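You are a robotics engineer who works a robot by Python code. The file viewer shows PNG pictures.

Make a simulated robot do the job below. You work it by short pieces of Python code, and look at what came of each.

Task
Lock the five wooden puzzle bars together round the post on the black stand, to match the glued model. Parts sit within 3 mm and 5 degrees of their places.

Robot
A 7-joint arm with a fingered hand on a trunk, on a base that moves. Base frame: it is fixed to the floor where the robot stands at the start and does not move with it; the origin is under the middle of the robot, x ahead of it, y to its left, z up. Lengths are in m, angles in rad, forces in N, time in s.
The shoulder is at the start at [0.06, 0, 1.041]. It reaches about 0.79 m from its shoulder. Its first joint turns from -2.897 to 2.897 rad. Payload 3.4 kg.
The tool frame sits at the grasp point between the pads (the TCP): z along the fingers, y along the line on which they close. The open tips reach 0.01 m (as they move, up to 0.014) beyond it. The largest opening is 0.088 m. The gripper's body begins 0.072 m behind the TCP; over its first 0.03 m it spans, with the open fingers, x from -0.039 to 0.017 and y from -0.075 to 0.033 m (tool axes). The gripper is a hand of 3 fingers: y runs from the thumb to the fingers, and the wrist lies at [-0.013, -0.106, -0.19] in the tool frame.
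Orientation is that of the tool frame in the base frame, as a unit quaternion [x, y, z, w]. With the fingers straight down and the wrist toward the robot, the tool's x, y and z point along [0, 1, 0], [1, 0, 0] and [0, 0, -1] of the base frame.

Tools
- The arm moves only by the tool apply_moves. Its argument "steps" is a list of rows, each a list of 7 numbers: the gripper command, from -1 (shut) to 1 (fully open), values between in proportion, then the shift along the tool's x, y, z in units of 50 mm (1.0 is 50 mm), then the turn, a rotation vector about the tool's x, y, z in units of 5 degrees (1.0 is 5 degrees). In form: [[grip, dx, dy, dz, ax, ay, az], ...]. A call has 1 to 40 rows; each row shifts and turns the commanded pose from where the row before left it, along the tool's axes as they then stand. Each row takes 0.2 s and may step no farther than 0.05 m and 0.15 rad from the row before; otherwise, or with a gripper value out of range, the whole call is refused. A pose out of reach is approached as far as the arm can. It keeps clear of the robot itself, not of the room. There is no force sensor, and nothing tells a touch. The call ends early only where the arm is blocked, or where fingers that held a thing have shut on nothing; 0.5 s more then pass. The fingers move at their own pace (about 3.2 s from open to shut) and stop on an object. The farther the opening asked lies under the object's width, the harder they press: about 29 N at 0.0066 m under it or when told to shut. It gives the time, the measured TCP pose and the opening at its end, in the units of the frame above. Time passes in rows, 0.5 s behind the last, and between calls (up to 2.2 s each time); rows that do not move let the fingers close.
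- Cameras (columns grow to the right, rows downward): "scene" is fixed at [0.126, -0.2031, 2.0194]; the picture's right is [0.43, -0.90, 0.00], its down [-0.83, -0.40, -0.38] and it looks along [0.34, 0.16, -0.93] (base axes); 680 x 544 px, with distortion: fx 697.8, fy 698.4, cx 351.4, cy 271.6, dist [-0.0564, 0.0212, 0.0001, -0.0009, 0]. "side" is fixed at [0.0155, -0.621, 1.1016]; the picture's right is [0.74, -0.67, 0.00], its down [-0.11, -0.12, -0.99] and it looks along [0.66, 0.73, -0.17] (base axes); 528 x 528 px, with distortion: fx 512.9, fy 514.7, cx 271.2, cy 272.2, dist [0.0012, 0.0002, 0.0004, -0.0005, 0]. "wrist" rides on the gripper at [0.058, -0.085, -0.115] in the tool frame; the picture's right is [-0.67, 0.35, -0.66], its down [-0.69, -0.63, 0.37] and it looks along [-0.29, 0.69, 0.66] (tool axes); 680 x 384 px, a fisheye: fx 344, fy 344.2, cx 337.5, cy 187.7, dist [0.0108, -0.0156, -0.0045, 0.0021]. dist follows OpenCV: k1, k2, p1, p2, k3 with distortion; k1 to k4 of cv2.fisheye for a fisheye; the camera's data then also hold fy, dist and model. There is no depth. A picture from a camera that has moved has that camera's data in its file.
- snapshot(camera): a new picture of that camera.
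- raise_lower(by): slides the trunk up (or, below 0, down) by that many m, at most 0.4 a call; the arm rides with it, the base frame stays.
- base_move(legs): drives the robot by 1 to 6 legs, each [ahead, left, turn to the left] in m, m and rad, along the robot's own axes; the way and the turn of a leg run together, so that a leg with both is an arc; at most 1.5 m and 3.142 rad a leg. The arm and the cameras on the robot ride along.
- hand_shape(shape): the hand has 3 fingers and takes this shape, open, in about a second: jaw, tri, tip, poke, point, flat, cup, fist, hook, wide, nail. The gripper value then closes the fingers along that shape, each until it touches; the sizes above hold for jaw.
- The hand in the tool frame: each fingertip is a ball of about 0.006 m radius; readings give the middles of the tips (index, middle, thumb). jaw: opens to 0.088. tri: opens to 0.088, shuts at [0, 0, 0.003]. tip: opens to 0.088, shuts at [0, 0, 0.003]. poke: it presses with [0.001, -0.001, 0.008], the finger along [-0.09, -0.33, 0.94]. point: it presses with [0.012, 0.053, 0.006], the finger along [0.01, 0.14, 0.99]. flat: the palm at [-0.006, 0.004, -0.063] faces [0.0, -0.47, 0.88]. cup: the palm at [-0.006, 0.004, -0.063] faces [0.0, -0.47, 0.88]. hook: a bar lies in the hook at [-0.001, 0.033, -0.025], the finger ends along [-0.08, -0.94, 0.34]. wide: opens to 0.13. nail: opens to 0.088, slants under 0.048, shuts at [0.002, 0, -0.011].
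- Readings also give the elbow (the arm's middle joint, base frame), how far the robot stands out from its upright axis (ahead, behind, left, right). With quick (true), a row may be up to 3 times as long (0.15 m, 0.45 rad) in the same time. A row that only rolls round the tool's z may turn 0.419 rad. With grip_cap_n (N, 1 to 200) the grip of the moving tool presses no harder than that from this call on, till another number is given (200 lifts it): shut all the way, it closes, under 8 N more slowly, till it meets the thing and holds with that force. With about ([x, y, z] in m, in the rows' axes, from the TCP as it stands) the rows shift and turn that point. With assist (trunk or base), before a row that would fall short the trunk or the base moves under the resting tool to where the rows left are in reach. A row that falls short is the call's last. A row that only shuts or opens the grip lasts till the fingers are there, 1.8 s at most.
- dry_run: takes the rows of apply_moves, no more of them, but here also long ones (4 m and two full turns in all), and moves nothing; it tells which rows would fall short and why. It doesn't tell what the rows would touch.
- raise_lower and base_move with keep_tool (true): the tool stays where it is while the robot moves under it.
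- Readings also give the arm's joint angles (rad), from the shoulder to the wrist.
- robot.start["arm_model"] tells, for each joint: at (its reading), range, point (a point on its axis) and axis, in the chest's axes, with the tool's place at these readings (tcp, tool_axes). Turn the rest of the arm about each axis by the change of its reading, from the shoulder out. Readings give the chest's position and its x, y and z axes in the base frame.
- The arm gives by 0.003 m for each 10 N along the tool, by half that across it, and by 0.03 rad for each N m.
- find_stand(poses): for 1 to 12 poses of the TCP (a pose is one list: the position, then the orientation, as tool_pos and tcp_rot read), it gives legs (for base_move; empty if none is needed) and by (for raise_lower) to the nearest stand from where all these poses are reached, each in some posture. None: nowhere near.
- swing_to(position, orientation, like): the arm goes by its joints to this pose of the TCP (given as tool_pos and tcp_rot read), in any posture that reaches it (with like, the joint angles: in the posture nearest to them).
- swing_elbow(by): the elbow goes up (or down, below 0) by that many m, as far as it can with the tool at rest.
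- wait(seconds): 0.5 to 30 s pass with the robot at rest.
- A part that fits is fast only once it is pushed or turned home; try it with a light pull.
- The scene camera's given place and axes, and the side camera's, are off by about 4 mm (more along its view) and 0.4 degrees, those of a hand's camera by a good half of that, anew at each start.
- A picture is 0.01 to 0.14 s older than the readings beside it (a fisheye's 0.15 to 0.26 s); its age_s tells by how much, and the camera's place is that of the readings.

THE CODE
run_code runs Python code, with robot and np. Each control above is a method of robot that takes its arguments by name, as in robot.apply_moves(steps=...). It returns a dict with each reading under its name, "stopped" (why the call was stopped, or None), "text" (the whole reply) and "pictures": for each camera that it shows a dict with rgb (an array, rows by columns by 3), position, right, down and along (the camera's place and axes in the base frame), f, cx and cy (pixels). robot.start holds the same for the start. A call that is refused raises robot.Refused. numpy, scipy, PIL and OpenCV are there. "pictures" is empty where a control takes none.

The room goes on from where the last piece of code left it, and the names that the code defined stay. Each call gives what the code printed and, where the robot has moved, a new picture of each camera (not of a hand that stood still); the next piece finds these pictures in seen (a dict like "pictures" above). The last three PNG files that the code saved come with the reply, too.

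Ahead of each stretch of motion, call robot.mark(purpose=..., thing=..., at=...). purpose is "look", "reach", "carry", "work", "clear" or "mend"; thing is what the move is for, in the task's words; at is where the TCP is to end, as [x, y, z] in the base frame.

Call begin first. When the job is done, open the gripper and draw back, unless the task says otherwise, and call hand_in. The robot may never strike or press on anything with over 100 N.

Request:
begin()

```text
The code runs in /workdir/runs/start0.
t: 0.0
tool_pos: [0.326, -0.2361, 1.048]
tcp_rot: [0.708, 0.707, 0.0, 0.0]
finger_gap: 0.0878
shape: jaw
fingertips: [[0.0049, 0.0489, 0.0022], [-0.0091, 0.0498, 0.0034], [-0.0009, -0.0497, 0.0015]]
joint angles: [0.689, -0.173, -0.281, 2.059, 0.597, 0.946, -1.255]
elbow: [0.0469, -0.0016, 1.3025]
trunk travel left (down, up): [-0.514, 0.076]
robot x, y, heading: [0.0016, 0.0013, 0.0]
stands out: [0.39, 0.245, 0.239, 0.297]
chest position: [-0.0003, -0.0002, 1.0409]
chest axes: [[1.0, 0.0, 0.0007], [0.0, 1.0, -0.0002], [-0.0007, 0.0002, 1.0]]
at 0 s; pictures: scene, wrist, side
```

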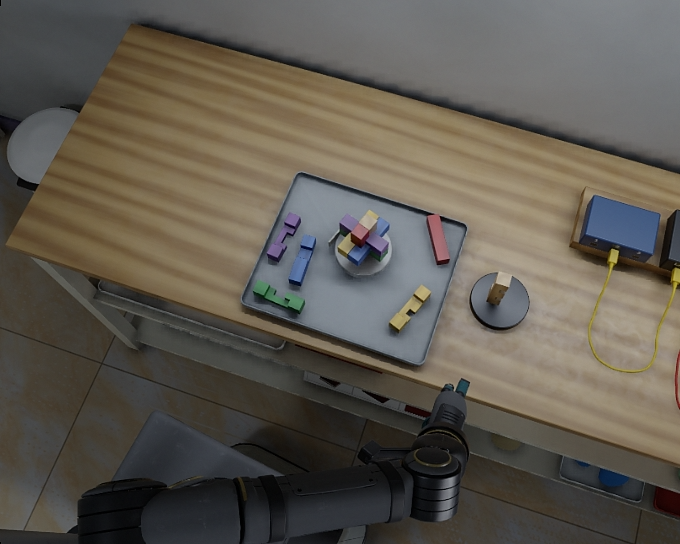

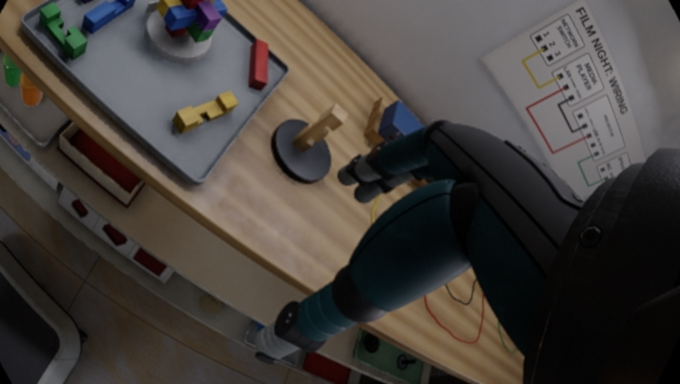

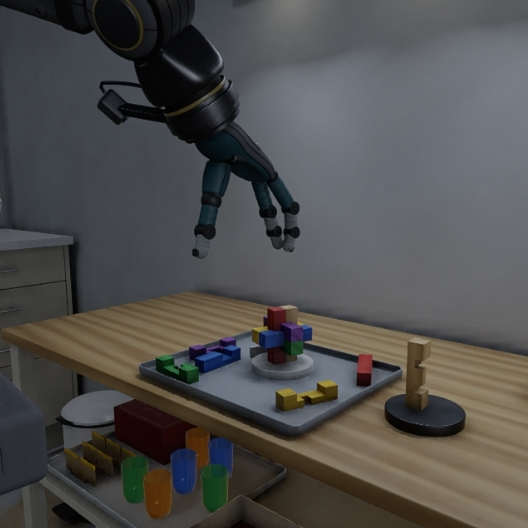

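```python
import cv2, numpy as np, os
from PIL import Image
S=robot.start
print(S.keys())
for k,v in S['pictures'].items():
    print(k,{a:(b if a!='rgb' else b.shape) for a,b in v.items()})
print(S['arm_model'])
def crop(img,x0,y0,x1,y1,s,name,gain=1.0):
    c=img[y0:y1,x0:x1]
    c=cv2.resize(c,None,fx=s,fy=s,interpolation=cv2.INTER_CUBIC)
    if gain!=1.0: c=np.clip(c.astype(float)*gain,0,255).astype(np.uint8)
    Image.fromarray(c).save(name)
P=S['pictures']
crop(P['scene']['rgb'],230,160,550,380,4,'a.png',1.3)
crop(P['side']['rgb'],130,290,480,450,4,'b.png',1.6)
crop(P['wrist']['rgb'],0,0,380,210,4,'c.png',1.6)
print(os.listdir('.'))
```

```text
dict_keys(['stopped', 'text', 't', 'tool_pos', 'tcp_rot', 'finger_gap', 'shape', 'fingertips', 'joint angles', 'elbow', 'trunk travel left (down, up)', 'robot x, y, heading', 'stands out', 'chest position', 'chest axes', 'pictures', 'arm_model'])
scene {'position': array([ 0.126 , -0.2031,  2.0194]), 'right': array([ 0.4348, -0.9005,  0.    ]), 'down': array([-0.8341, -0.4027, -0.377 ]), 'along': array([ 0.3395,  0.1639, -0.9262]), 'f': 697.8, 'cx': 351.4, 'cy': 271.6, 'fy': 698.4, 'dist': array([-0.0564,  0.0212,  0.0001, -0.0009,  0.    ]), 'model': 'radial', 'age_s': 0.07, 'rgb': (544, 680, 3)}
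wrist {'position': array([ 0.2429, -0.1785,  1.1621]), 'right': array([ 0.3469, -0.67  ,  0.6564]), 'down': array([-0.6293, -0.6852, -0.3668]), 'along': array([ 0.6955, -0.2858, -0.6593]), 'f': 344.0, 'cx': 337.5, 'cy': 187.7, 'fy': 344.2, 'dist': array([ 0.0108, -0.0156, -0.0045,  0.0021]), 'model': 'fisheye', 'age_s': 0.229, 'rgb': (384, 680, 3)}
side {'position': array([ 0.0155, -0.621 ,  1.1016]), 'right': array([ 0.7434, -0.6689,  0.    ]), 'down': array([-0.1108, -0.1232, -0.9862]), 'along': array([ 0.6596,  0.7331, -0.1657]), 'f': 512.9, 'cx': 271.2, 'cy': 272.2, 'fy': 514.7, 'dist': array([ 0.0012,  0.0002,  0.0004, -0.0005,  0.    ]), 'model': 'radial', 'age_s': 0.066, 'rgb': (528, 528, 3)}
{'at': [0.68906, -0.17314, -0.2803, 2.05896, 0.5962, 0.94614, -1.25524], 'range': [[-2.86234, 2.86234], [-1.46608, 2.05949], [-2.56563, 2.56563], [0.03491, 2.56563], [-2.86234, 2.86234], [-2.00713, 2.00713], [-3.00197, 3.00197]], 'point': [[0.0606, -0.0002, -0.1532], [0.0607, -0.0002, 0.0003], [0.0504, 0.0083, 0.0773], [0.0453, 0.0003, 0.2625], [0.1051, -0.0862, 0.2635], [0.2217, -0.2491, 0.1967], [0.2638, -0.2492, 0.1407]], 'axis': [[-0.0007, 0.0002, -1.0], [0.6358, 0.7718, -0.0003], [-0.1322, 0.1093, 0.9852], [0.8213, 0.5685, 0.0472], [0.5521, -0.7714, -0.3164], [0.7602, 0.3099, 0.571], [0.6007, -0.0004, -0.7995]], 'slides': [False, False, False, False, False, False, False], 'tcp': [0.3274, -0.2365, 0.0067], 'tool_axes': [[0.0006, 1.0, 0.0], [1.0, -0.0006, -0.0014], [-0.0014, 0.0, -1.0]]}
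['now.json', '.link', '.new', 'a.png', '.mark', 'c.png', '.shown', 'printed.txt', 'pics', 'b.png']
at 0 s; pictures: a.png, b.png, c.png
```

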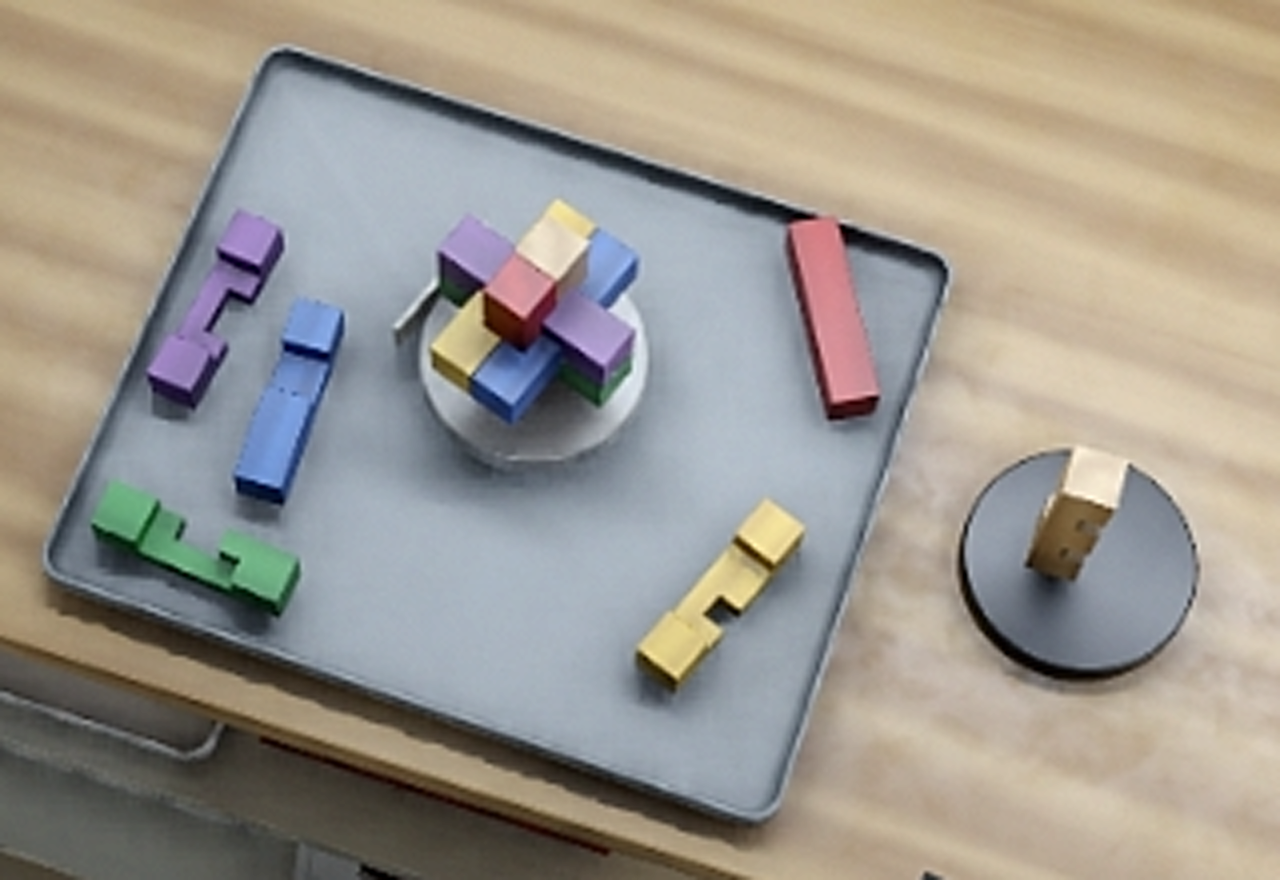

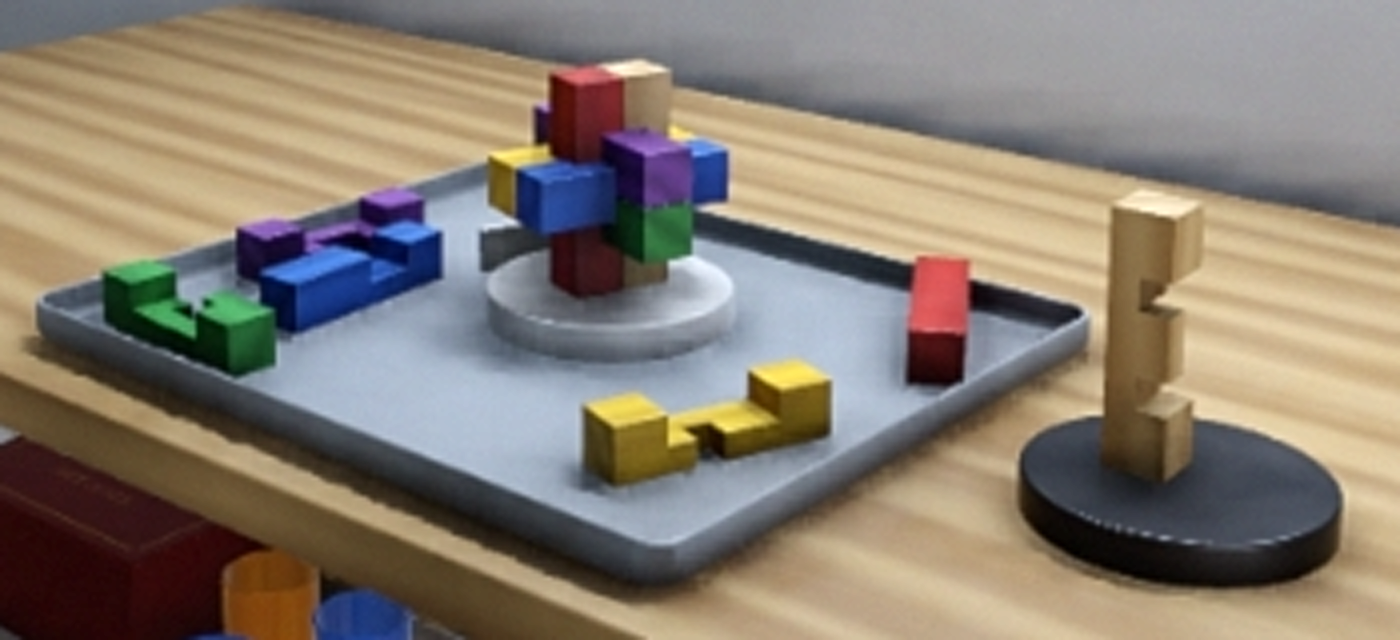

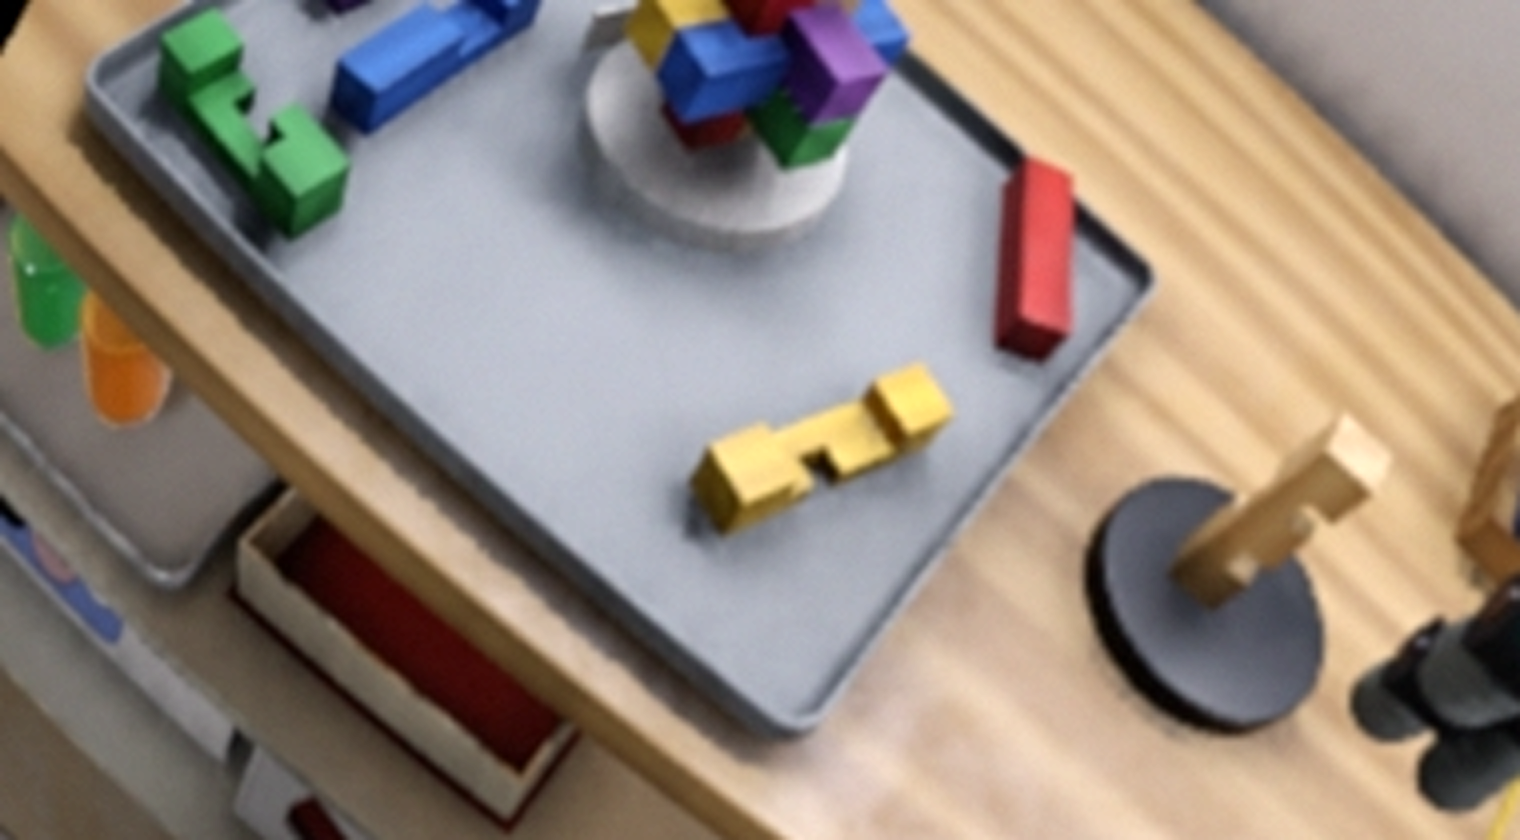

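```python
import time
def snap(cam,n=1):
    ims=[]
    for i in range(n):
        r=robot.snapshot(camera=cam)
        p=r['pictures'][cam]
        ims.append(p['rgb'].astype(np.float32))
    q=dict(p); q['rgb']=np.mean(ims,0); q['all']=ims
    return q
t=time.time()
A={c:snap(c,6) for c in ['scene','side','wrist']}
print(time.time()-t)
for c in A: print(c,np.std(np.array(A[c]['all']),0).mean())
def crop(img,x0,y0,x1,y1,s,name=None,gain=1.0,gamma=1.0):
    c=img[y0:y1,x0:x1].astype(np.float32)
    c=cv2.resize(c,None,fx=s,fy=s,interpolation=cv2.INTER_CUBIC)
    c=np.clip(255*(np.clip(c*gain,0,255)/255)**gamma,0,255).astype(np.uint8)
    if name: Image.fromarray(c).save(name)
    return c
crop(A['scene']['rgb'],245,205,335,320,10,'a.png',1.4,0.85)
crop(A['side']['rgb'],150,325,250,390,14,'b.png',2.0,0.8)
a=crop(A['side']['rgb'],395,330,445,420,10,None,1.8,0.9)
b=crop(A['scene']['rgb'],480,265,520,310,20,None,1.2,0.9)
Image.fromarray(np.hstack([a,b])).save('c.png')
```

```text
10.873891115188599
scene 0.6792293
side 0.6630189
wrist 3.844228
at 0 s; pictures: a.png, b.png, c.png
```

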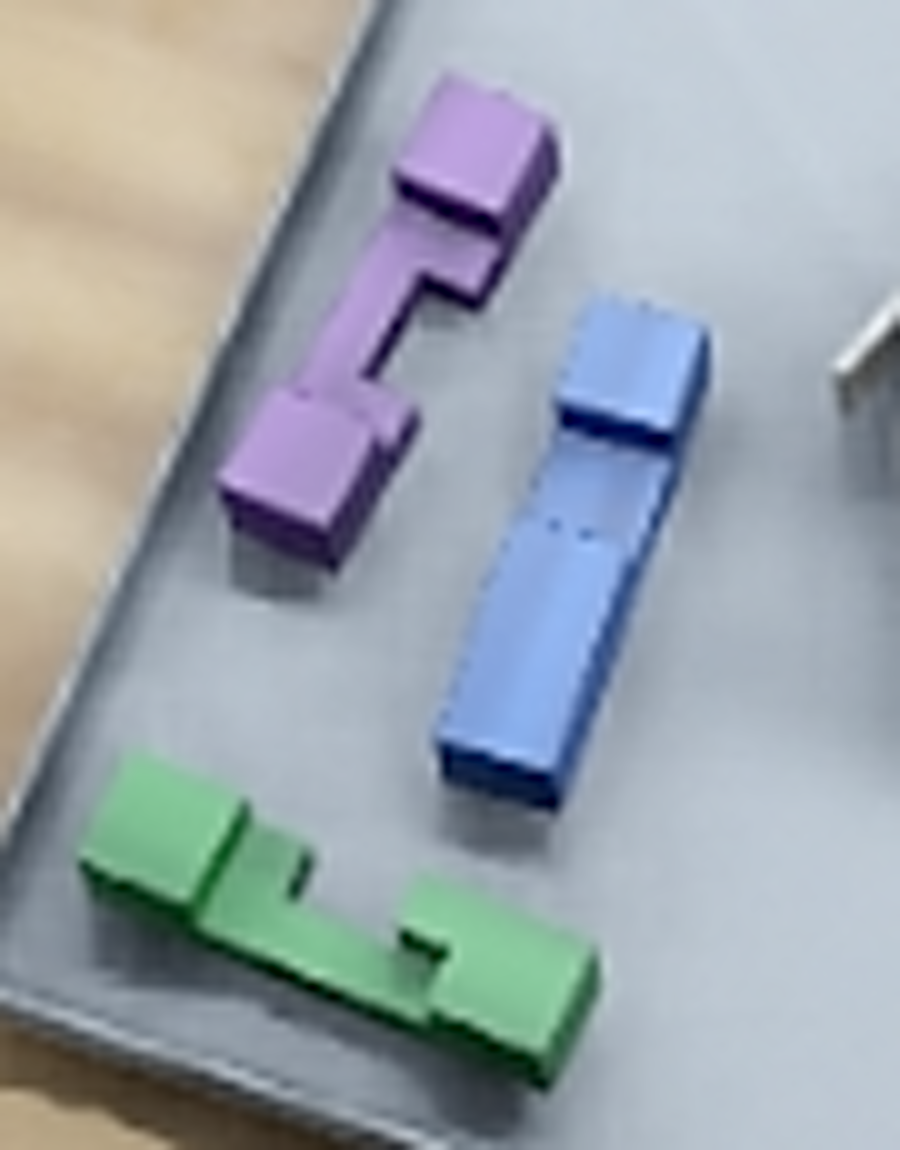

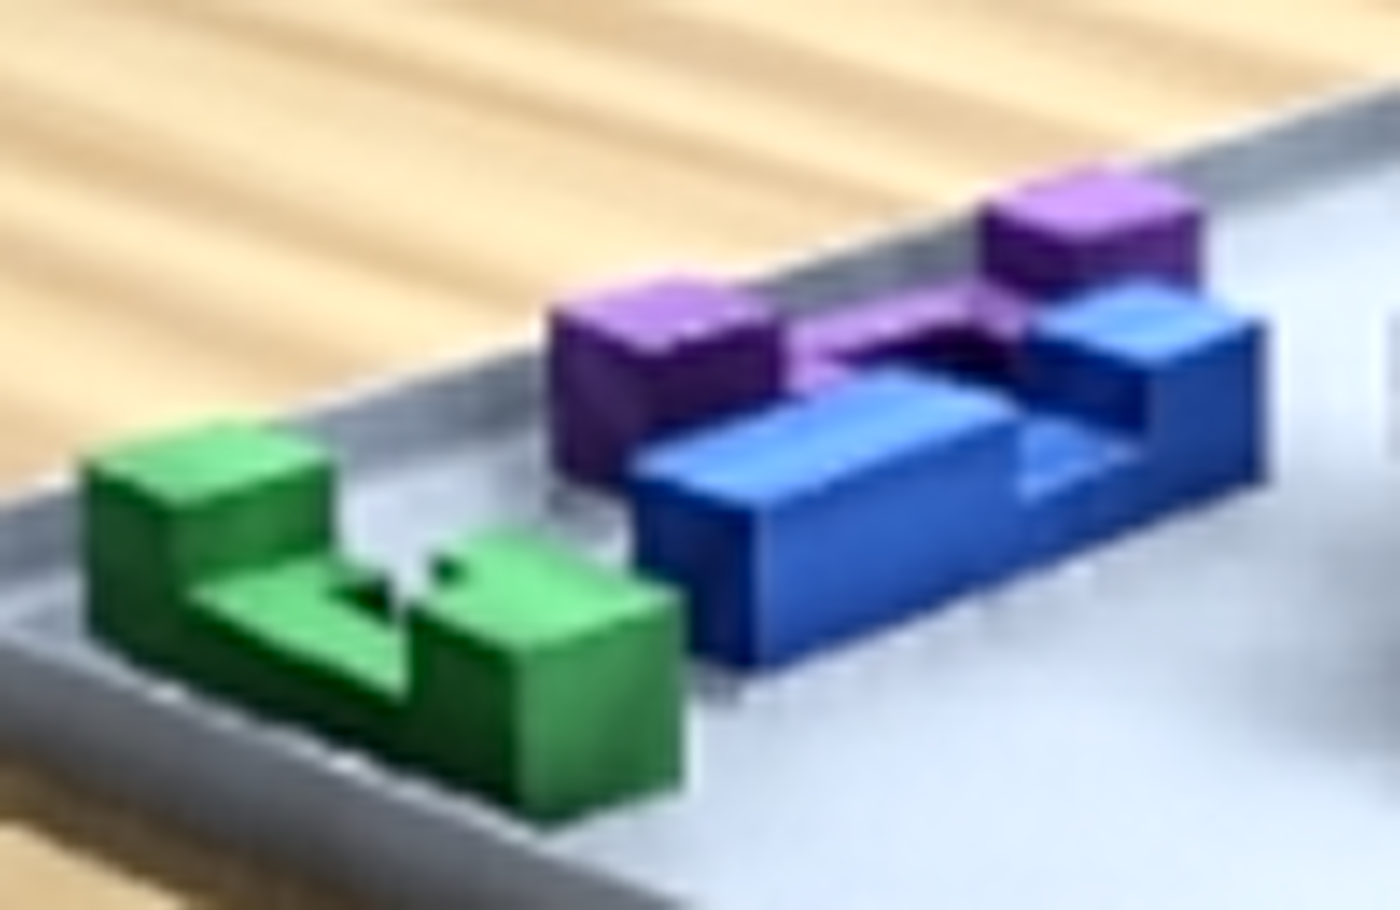

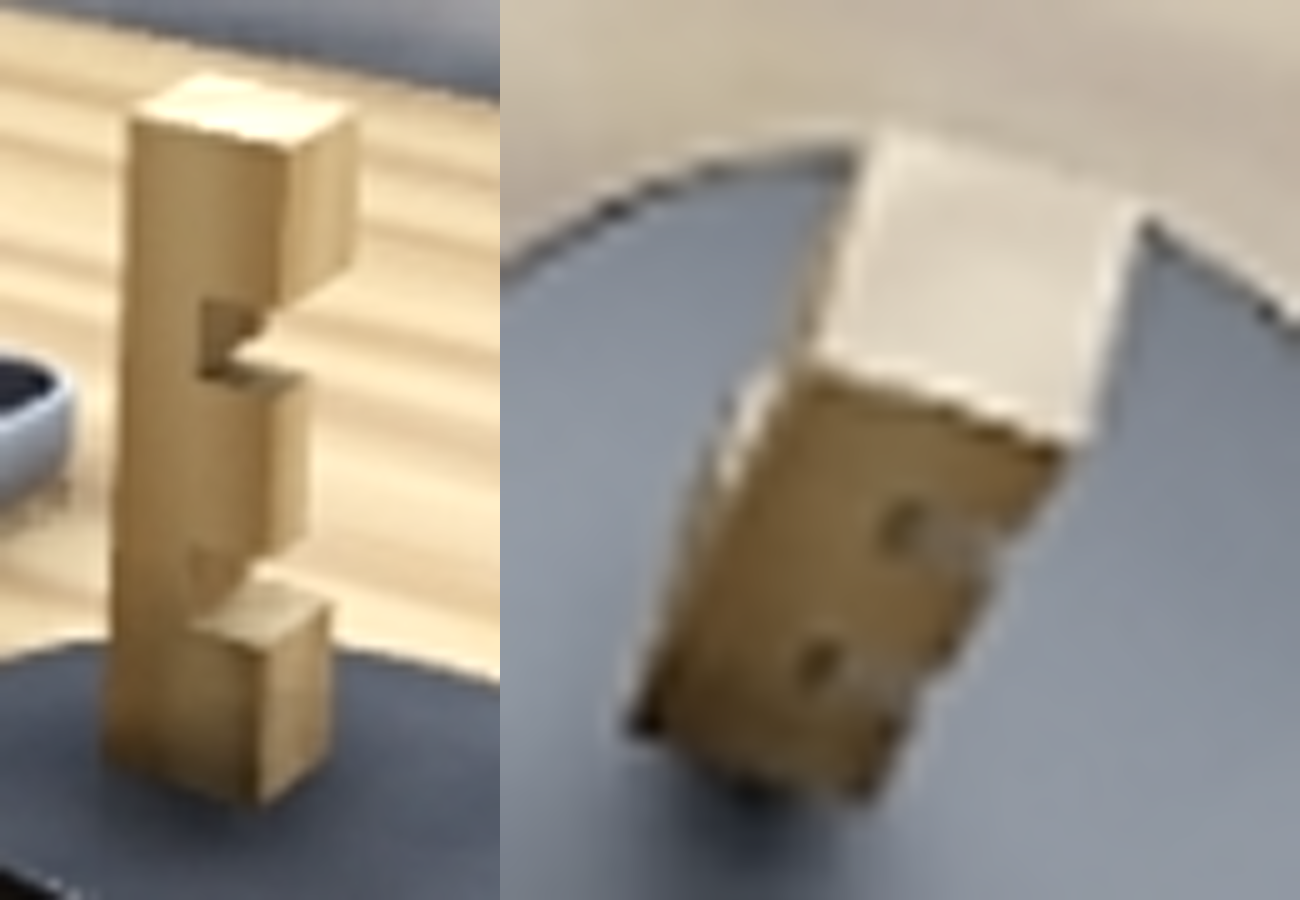

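```python
a=crop(A['scene']['rgb'],382,280,438,338,14,None,1.3,0.9)
b=crop(A['wrist']['rgb'],168,82,246,140,14,None,1.6,0.9)
Image.fromarray(np.hstack([a,b])).save('a.png')
a=crop(A['side']['rgb'],240,298,345,415,9,None,1.8,0.9)
Image.fromarray(a).save('b.png')
a=crop(A['scene']['rgb'],322,203,398,280,11,None,1.3,0.9)
b=crop(A['wrist']['rgb'],280,95,355,172,11,None,1.6,0.9)
Image.fromarray(np.hstack([a,b])).save('c.png')

def Kmat(c): return np.array([[c['f'],0,c['cx']],[0,c['fy'],c['cy']],[0,0,1.]])
def camR(c):
    R=np.array([c['right'],c['down'],c['along']],float)
    u,s,vt=np.linalg.svd(R); return u@vt   # world->cam
def proj(c,X):
    X=np.atleast_2d(X).astype(float)
    Y=(X-c['position'])@camR(c).T
    d=c['dist']
    if c['model']=='fisheye':
        r=np.hypot(Y[:,0],Y[:,1])+1e-12; th=np.arctan2(r,Y[:,2])
        td=th*(1+d[0]*th**2+d[1]*th**4+d[2]*th**6+d[3]*th**8)
        x=td*Y[:,0]/r; y=td*Y[:,1]/r
    else:
        a=Y[:,0]/Y[:,2]; b=Y[:,1]/Y[:,2]; r2=a*a+b*b
        k=1+d[0]*r2+d[1]*r2**2+d[4]*r2**3
        x=a*k+2*d[2]*a*b+d[3]*(r2+2*a*a); y=b*k+d[2]*(r2+2*b*b)+2*d[3]*a*b
    return np.c_[c['f']*x+c['cx'],c['fy']*y+c['cy']]
def rays(c,uv):
    uv=np.atleast_2d(uv).astype(float)
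    if c['model']=='fisheye':
        x=(uv[:,0]-c['cx'])/c['f']; y=(uv[:,1]-c['cy'])/c['fy']; td=np.hypot(x,y)+1e-12; th=td.copy(); d=c['dist']
        for i in range(10): th=td/(1+d[0]*th**2+d[1]*th**4+d[2]*th**6+d[3]*th**8)
        v=np.c_[np.sin(th)*x/td,np.sin(th)*y/td,np.cos(th)]
    else:
        n=cv2.undistortPoints(uv.reshape(-1,1,2),Kmat(c),np.array(c['dist'])).reshape(-1,2)
        v=np.c_[n,np.ones(len(n))]; v/=np.linalg.norm(v,axis=1)[:,None]
    return v@camR(c)
def onz(c,uv,z):
    d=rays(c,uv); t=(z-c['position'][2])/d[:,2]; return c['position']+d*t[:,None]
def tri(obs):
    M=np.zeros((3,3)); b=np.zeros(3); L=[]
    for c,uv in obs:
        d=rays(c,uv)[0]; Pm=np.eye(3)-np.outer(d,d); M+=Pm; b+=Pm@c['position']; L.append((Pm,c['position']))
    X=np.linalg.solve(M,b); return X,[round(1000*np.linalg.norm(Pm@(X-p)),1) for Pm,p in L]
np.set_printoptions(precision=4,suppress=True,linewidth=160)
def px(x0,y0,s,u,v): return [x0+(u+.5)/s-.5,y0+(v+.5)/s-.5]
# post top corners
sc=[px(480,265,20,u-500,v) for u,v in [(810,360),(1085,445),(1148,208),(872,128)]]
sd=[px(395,330,10,u,v) for u,v in [(130,115),(287,145),(358,105),(205,75)]]
for a,b in zip(sc,sd): print(tri([(A['scene'],a),(A['side'],b)]))
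print(tri([(A['scene'],px(480,265,20,375,800)),(A['side'],px(395,330,10,260,805))]))
# blue top corners
sc=[px(245,205,10,u,v) for u,v in [(435,740),(555,772),(705,322),(595,292),(560,812)]]
sd=[px(150,325,14,u,v) for u,v in [(628,465),(760,507),(1268,318),(1140,285),(760,675)]]
for a,b in zip(sc,sd): print(tri([(A['scene'],a),(A['side'],b)]))
```

```text
(array([ 0.6283, -0.2341,  0.8873]), [np.float64(4.4), np.float64(4.4)])
(array([ 0.6307, -0.2582,  0.8882]), [np.float64(4.9), np.float64(4.9)])
(array([ 0.6538, -0.2552,  0.8885]), [np.float64(4.9), np.float64(4.9)])
(array([ 0.6511, -0.2313,  0.8879]), [np.float64(4.1), np.float64(4.1)])
(array([ 0.6323, -0.2582,  0.7913]), [np.float64(4.9), np.float64(4.9)])
(array([0.5026, 0.1158, 0.8025]), [np.float64(5.7), np.float64(5.7)])
(array([0.5069, 0.0928, 0.802 ]), [np.float64(5.7), np.float64(5.7)])
(array([0.6017, 0.1098, 0.802 ]), [np.float64(6.0), np.float64(6.0)])
(array([0.5976, 0.1319, 0.8024]), [np.float64(6.5), np.float64(6.5)])
(array([0.507 , 0.0935, 0.7799]), [np.float64(5.8), np.float64(5.8)])
at 0 s; pictures: a.png, b.png, c.png
```

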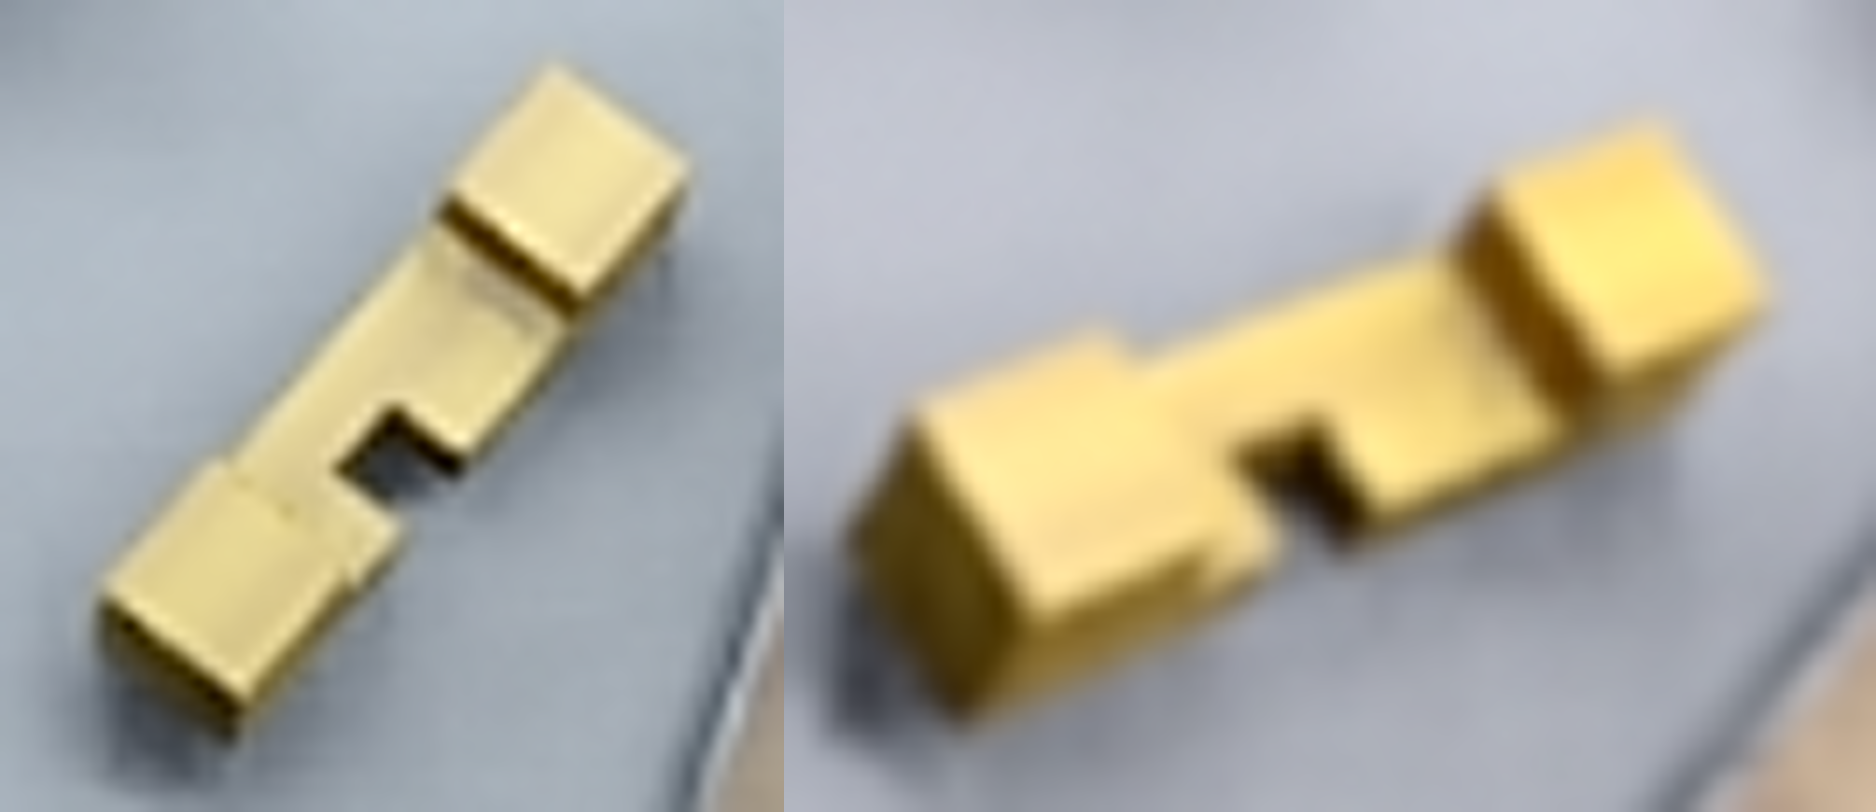

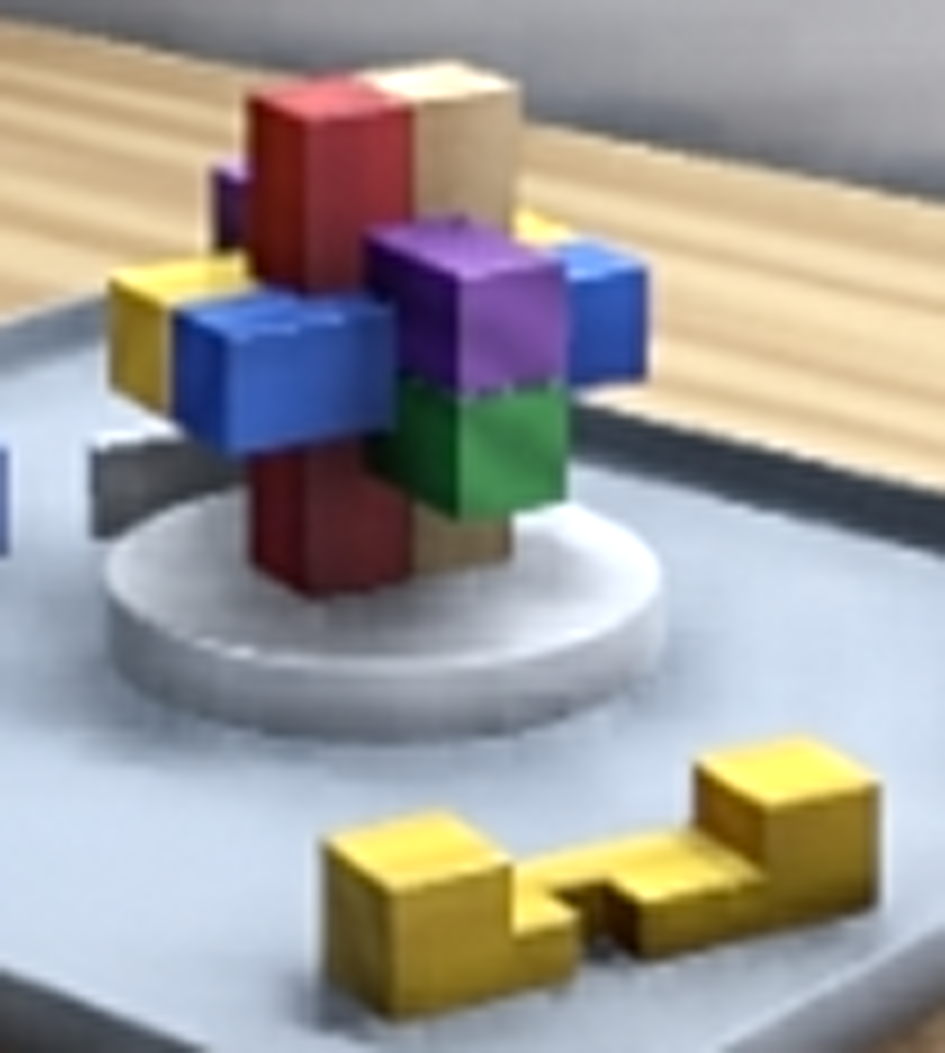

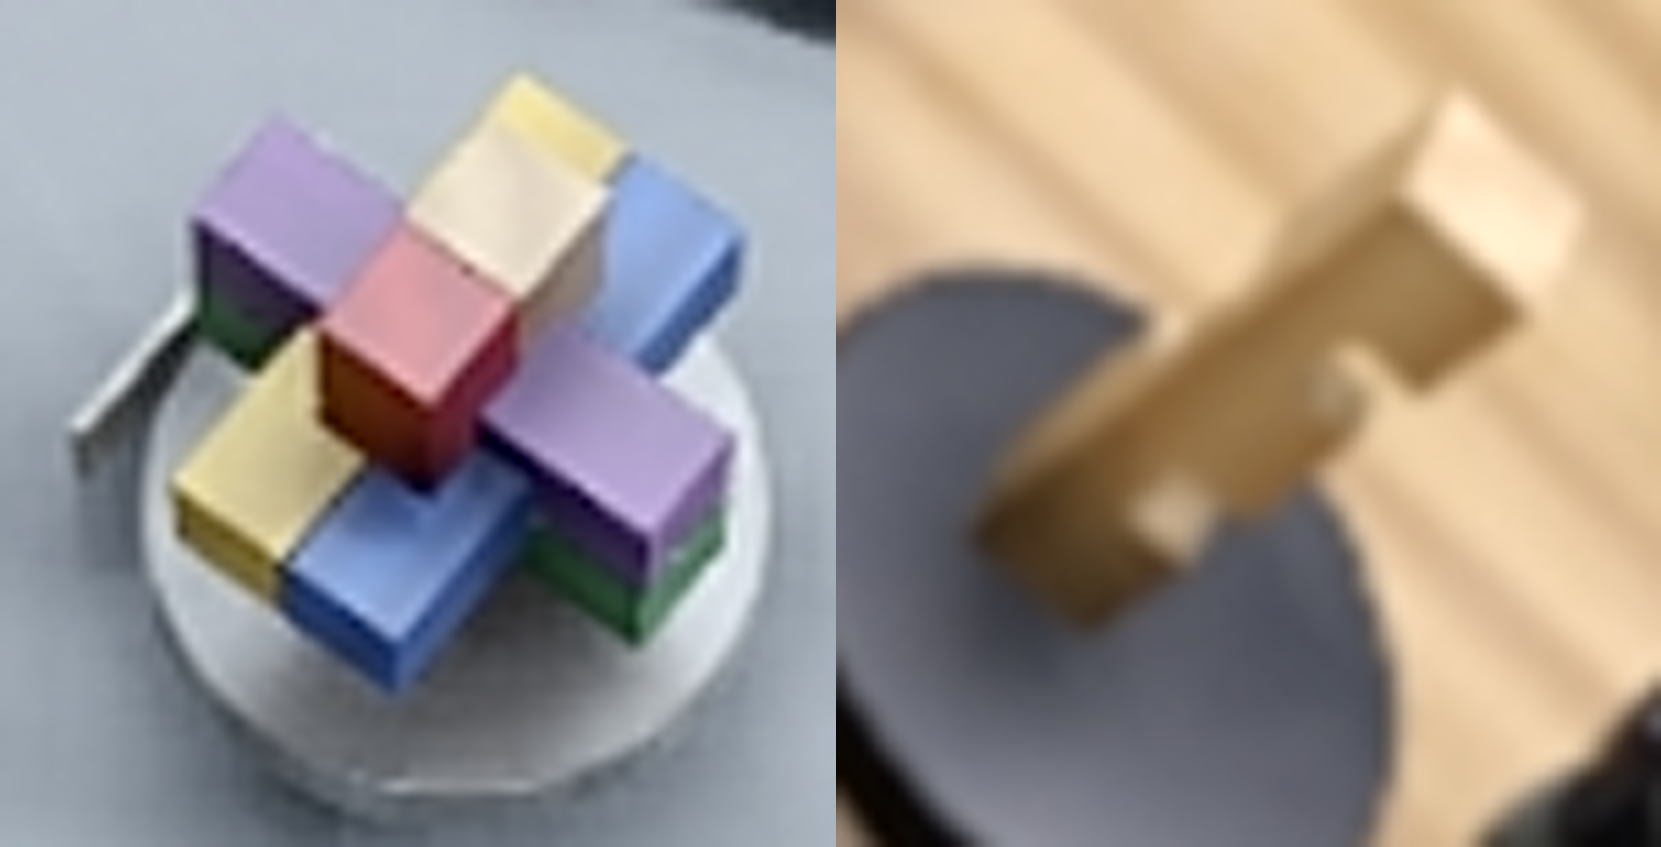

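```python
from scipy.spatial.transform import Rotation as Rot
from scipy.optimize import least_squares
from scipy.ndimage import map_coordinates, gaussian_filter
U=0.012
def mk(rem):
    v=np.ones((8,2,2),bool)
    for r in rem: v[r]=False
    return v
s_=np.s_
VOX={'purple':mk([s_[2:6,:,1],s_[3:5,0,0]]),'blue':mk([s_[4:6,:,1]]),
     'green':mk([s_[3:6,:,1],s_[2,1,1],s_[3:5,0,0]]),'yellow':mk([s_[2:6,:,1],s_[3,0,0]]),'red':mk([]),
     'post':mk([s_[2,:,0],s_[5,:,0],s_[3:5,1,:]])}  # post: a=Z,b=X,c=Y
def T_(R=np.eye(3),p=(0,0,0)):
    T=np.eye(4); T[:3,:3]=R; T[:3,3]=p; return T
inv=np.linalg.inv
ex,ey,ez=np.eye(3)
def Rz(a): return Rot.from_rotvec([0,0,a]).as_matrix()
def Rv(v): return Rot.from_rotvec(np.array(v,float)).as_matrix()
def ap(T,X): return np.asarray(X)@T[:3,:3].T+T[:3,3]
GOAL={'post':T_(np.c_[ez,ex,ey],(0,U,0)),'green':T_(np.c_[ex,ey,ez],(0,0,-U)),'yellow':T_(np.c_[ey,ez,ex],(-U,0,0)),
      'blue':T_(np.c_[-ey,ez,-ex],(U,0,0)),'purple':T_(np.c_[-ex,ey,-ez],(0,0,U)),'red':T_(np.c_[-ez,-ex,ey],(0,-U,0))}
def cells(n,T):
    idx=np.argwhere(VOX[n]); c=(idx+.5-[4,1,1])*U
    return set(map(tuple,np.floor(ap(T,c)/U).astype(int)))
C={n:cells(n,GOAL[n]) for n in GOAL}
print([np.linalg.det(GOAL[n][:3,:3]) for n in GOAL],sum(len(c) for c in C.values()),len(set.union(*C.values())))
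# eroded geometry: fine grid
def geom(n,cl):
    v=VOX[n]; ax=[]
    for k,N in enumerate(v.shape):
        g=(np.arange(N+1)-N/2)*U; ax.append(np.sort(np.r_[g-cl,g+cl]))
    vp=np.pad(v,1); f=vp
    for k in range(3):
        f=np.moveaxis(f,k,0); N=f.shape[0]-2
        o=np.zeros((2*N+1,)+f.shape[1:],bool); o[1::2]=f[1:-1]; o[0::2]=f[:-1]&f[1:]; f=np.moveaxis(o,0,k)
    return ax,f
def boxes(n,cl):
    v=VOX[n]; out=[]
    rng=lambda N:[(i,j) for i in range(N) for j in range(i+1,N+1)]
    L=[(a,b,c) for a in rng(8) for b in rng(2) for c in rng(2) if v[a[0]:a[1],b[0]:b[1],c[0]:c[1]].all()]
    for B in L:
        if not any(O!=B and all(O[k][0]<=B[k][0] and O[k][1]>=B[k][1] for k in range(3)) for O in L):
            out.append([(np.array([B[k][0] for k in range(3)])-[4,1,1])*U+cl,(np.array([B[k][1] for k in range(3)])-[4,1,1])*U-cl])
    return np.array(out)
def edges(n):
    # list of (p0,p1,d0,d1,convex): nominal end points and their shift per unit clearance
    cl=0.001; ax,f=geom(n,cl); fp=np.pad(f,1); E=[]
    for k in range(3):
        i,j=[q for q in range(3) if q!=k]; g=np.transpose(fp,(k,i,j)).astype(int)
        cnt=g[:,:-1,:-1]+g[:,1:,:-1]+g[:,:-1,1:]+g[:,1:,1:]
        code=g[:,:-1,:-1]+2*g[:,1:,:-1]+4*g[:,:-1,1:]+8*g[:,1:,1:]
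        code=np.where(cnt%2==1,code,0)
        for a in range(code.shape[1]):
            for b in range(code.shape[2]):
                col=code[:,a,b]; s=0
                while s<len(col):
                    if col[s]:
                        e=s
                        while col[e+1]==col[s]: e+=1
                        p0=np.zeros(3);p0[i]=ax[i][a];p0[j]=ax[j][b];p1=p0.copy();p0[k]=ax[k][s-1];p1[k]=ax[k][e]
                        n0=np.round(p0/U)*U;n1=np.round(p1/U)*U
                        if np.linalg.norm(n1-n0)>0.005: E.append((n0,n1,(p0-n0)/cl,(p1-n1)/cl,cnt[s,a,b]==1))
                        s=e
                    s+=1
    return E
EDG={n:edges(n) for n in VOX}; BOX0={n:boxes(n,0) for n in VOX}
def getbox(n,cl): B=BOX0[n].copy(); B[:,0]+=cl; B[:,1]-=cl; return B
def hidden(X,cpos,objs,cl):
    h=np.zeros(len(X),bool)
    for n,T in objs:
        Ti=inv(T); o=ap(Ti,cpos); x=ap(Ti,X); d=o-x; d=np.where(abs(d)<1e-9,1e-9,d)
        for lo,hi in getbox(n,cl+0.00008):
            t1=(lo-x)/d;t2=(hi-x)/d; tn=np.minimum(t1,t2).max(1); tf=np.maximum(t1,t2).min(1)
            h|=(tf>np.maximum(tn,0))&(tn<1)
    return h
CL=0.0005
def draw(c,objs,box,s,name=None,gain=1.5,cl=None,extra=None):
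    cl=CL if cl is None else cl
    x0,y0,x1,y1=box; im=np.ascontiguousarray(crop(c['rgb'],x0,y0,x1,y1,s,None,gain,0.85))
    for n,T in objs:
        for p0,p1,d0,d1,cv in EDG[n]:
            a=p0+d0*cl;b=p1+d1*cl; m=int(np.linalg.norm(b-a)/0.001)+1
            X=ap(T,a+np.linspace(0,1,m)[:,None]*(b-a)); h=hidden(X,c['position'],objs,cl)
            uv=(proj(c,X)-[x0,y0]+.5)*s-.5
            for q in uv[~h]:
                if abs(q).max()<1e4: cv2.circle(im,(int(q[0]*16),int(q[1]*16)),16,(255,255,255),-1,cv2.LINE_AA,4)
    if extra is not None:
        for q in (proj(c,extra)-[x0,y0]+.5)*s-.5: cv2.circle(im,(int(q[0]),int(q[1])),4,(255,0,0),-1)
    if name: Image.fromarray(im).save(name)
    return im
zt=0.802
def init(p_lo,p_hi):
    a=onz(A['scene'],px(230,160,4,*p_lo),zt)[0]; b=onz(A['scene'],px(230,160,4,*p_hi),zt)[0]
    m=(a+b)/2; m[2]=zt-0.0115; yaw=np.arctan2(*(b-a)[1::-1]); print(m,np.degrees(yaw),np.linalg.norm(b-a)); return T_(Rz(yaw),m)
POSE={'purple':init((168,382),(260,218)),'blue':init((259,483),(320,302)),'green':init((287,582),(103,503)),'yellow':init((656,665),(786,513)),'red':init((853,401),(811,220))}
PZ=T_(Rz(np.radians(7)),(0.642,-0.2567+0.004,0.840))
m=onz(A['scene'],px(322,203,11,462,262),0.890)[0]; print(m)
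MZ=T_(Rz(np.radians(-103)),(m[0],m[1],0.842))
def world():
    return [(n,POSE[n]) for n in POSE]+[('post',PZ@GOAL['post'])]+[(n,MZ@GOAL[n]) for n in GOAL]
draw(A['scene'],world(),(240,195,540,345),6,'a.png',1.2)
draw(A['side'],world(),(145,295,445,425),6,'b.png',1.6)
draw(A['wrist'],world(),(30,0,360,170),5,'c.png',1.5)
```

```text
[np.float64(1.0), np.float64(1.0), np.float64(1.0), np.float64(1.0), np.float64(1.0), np.float64(1.0)] 152 152
[0.5848 0.1642 0.7905] 0.5143519616717598 0.09629638340501016
[0.5576 0.1093 0.7905] 9.961518106591774 0.09716326393741663
[0.4705 0.1142 0.7905] 91.63144316637423 0.09546934862096237
[ 0.5564 -0.1156  0.7905] -14.30175100235526 0.09694109837672268
[ 0.7092 -0.1057  0.7905] 35.07763182500589 0.09717442995391855
[0.6284 0.0152 0.89  ]
at 0 s; pictures: a.png, b.png, c.png
```

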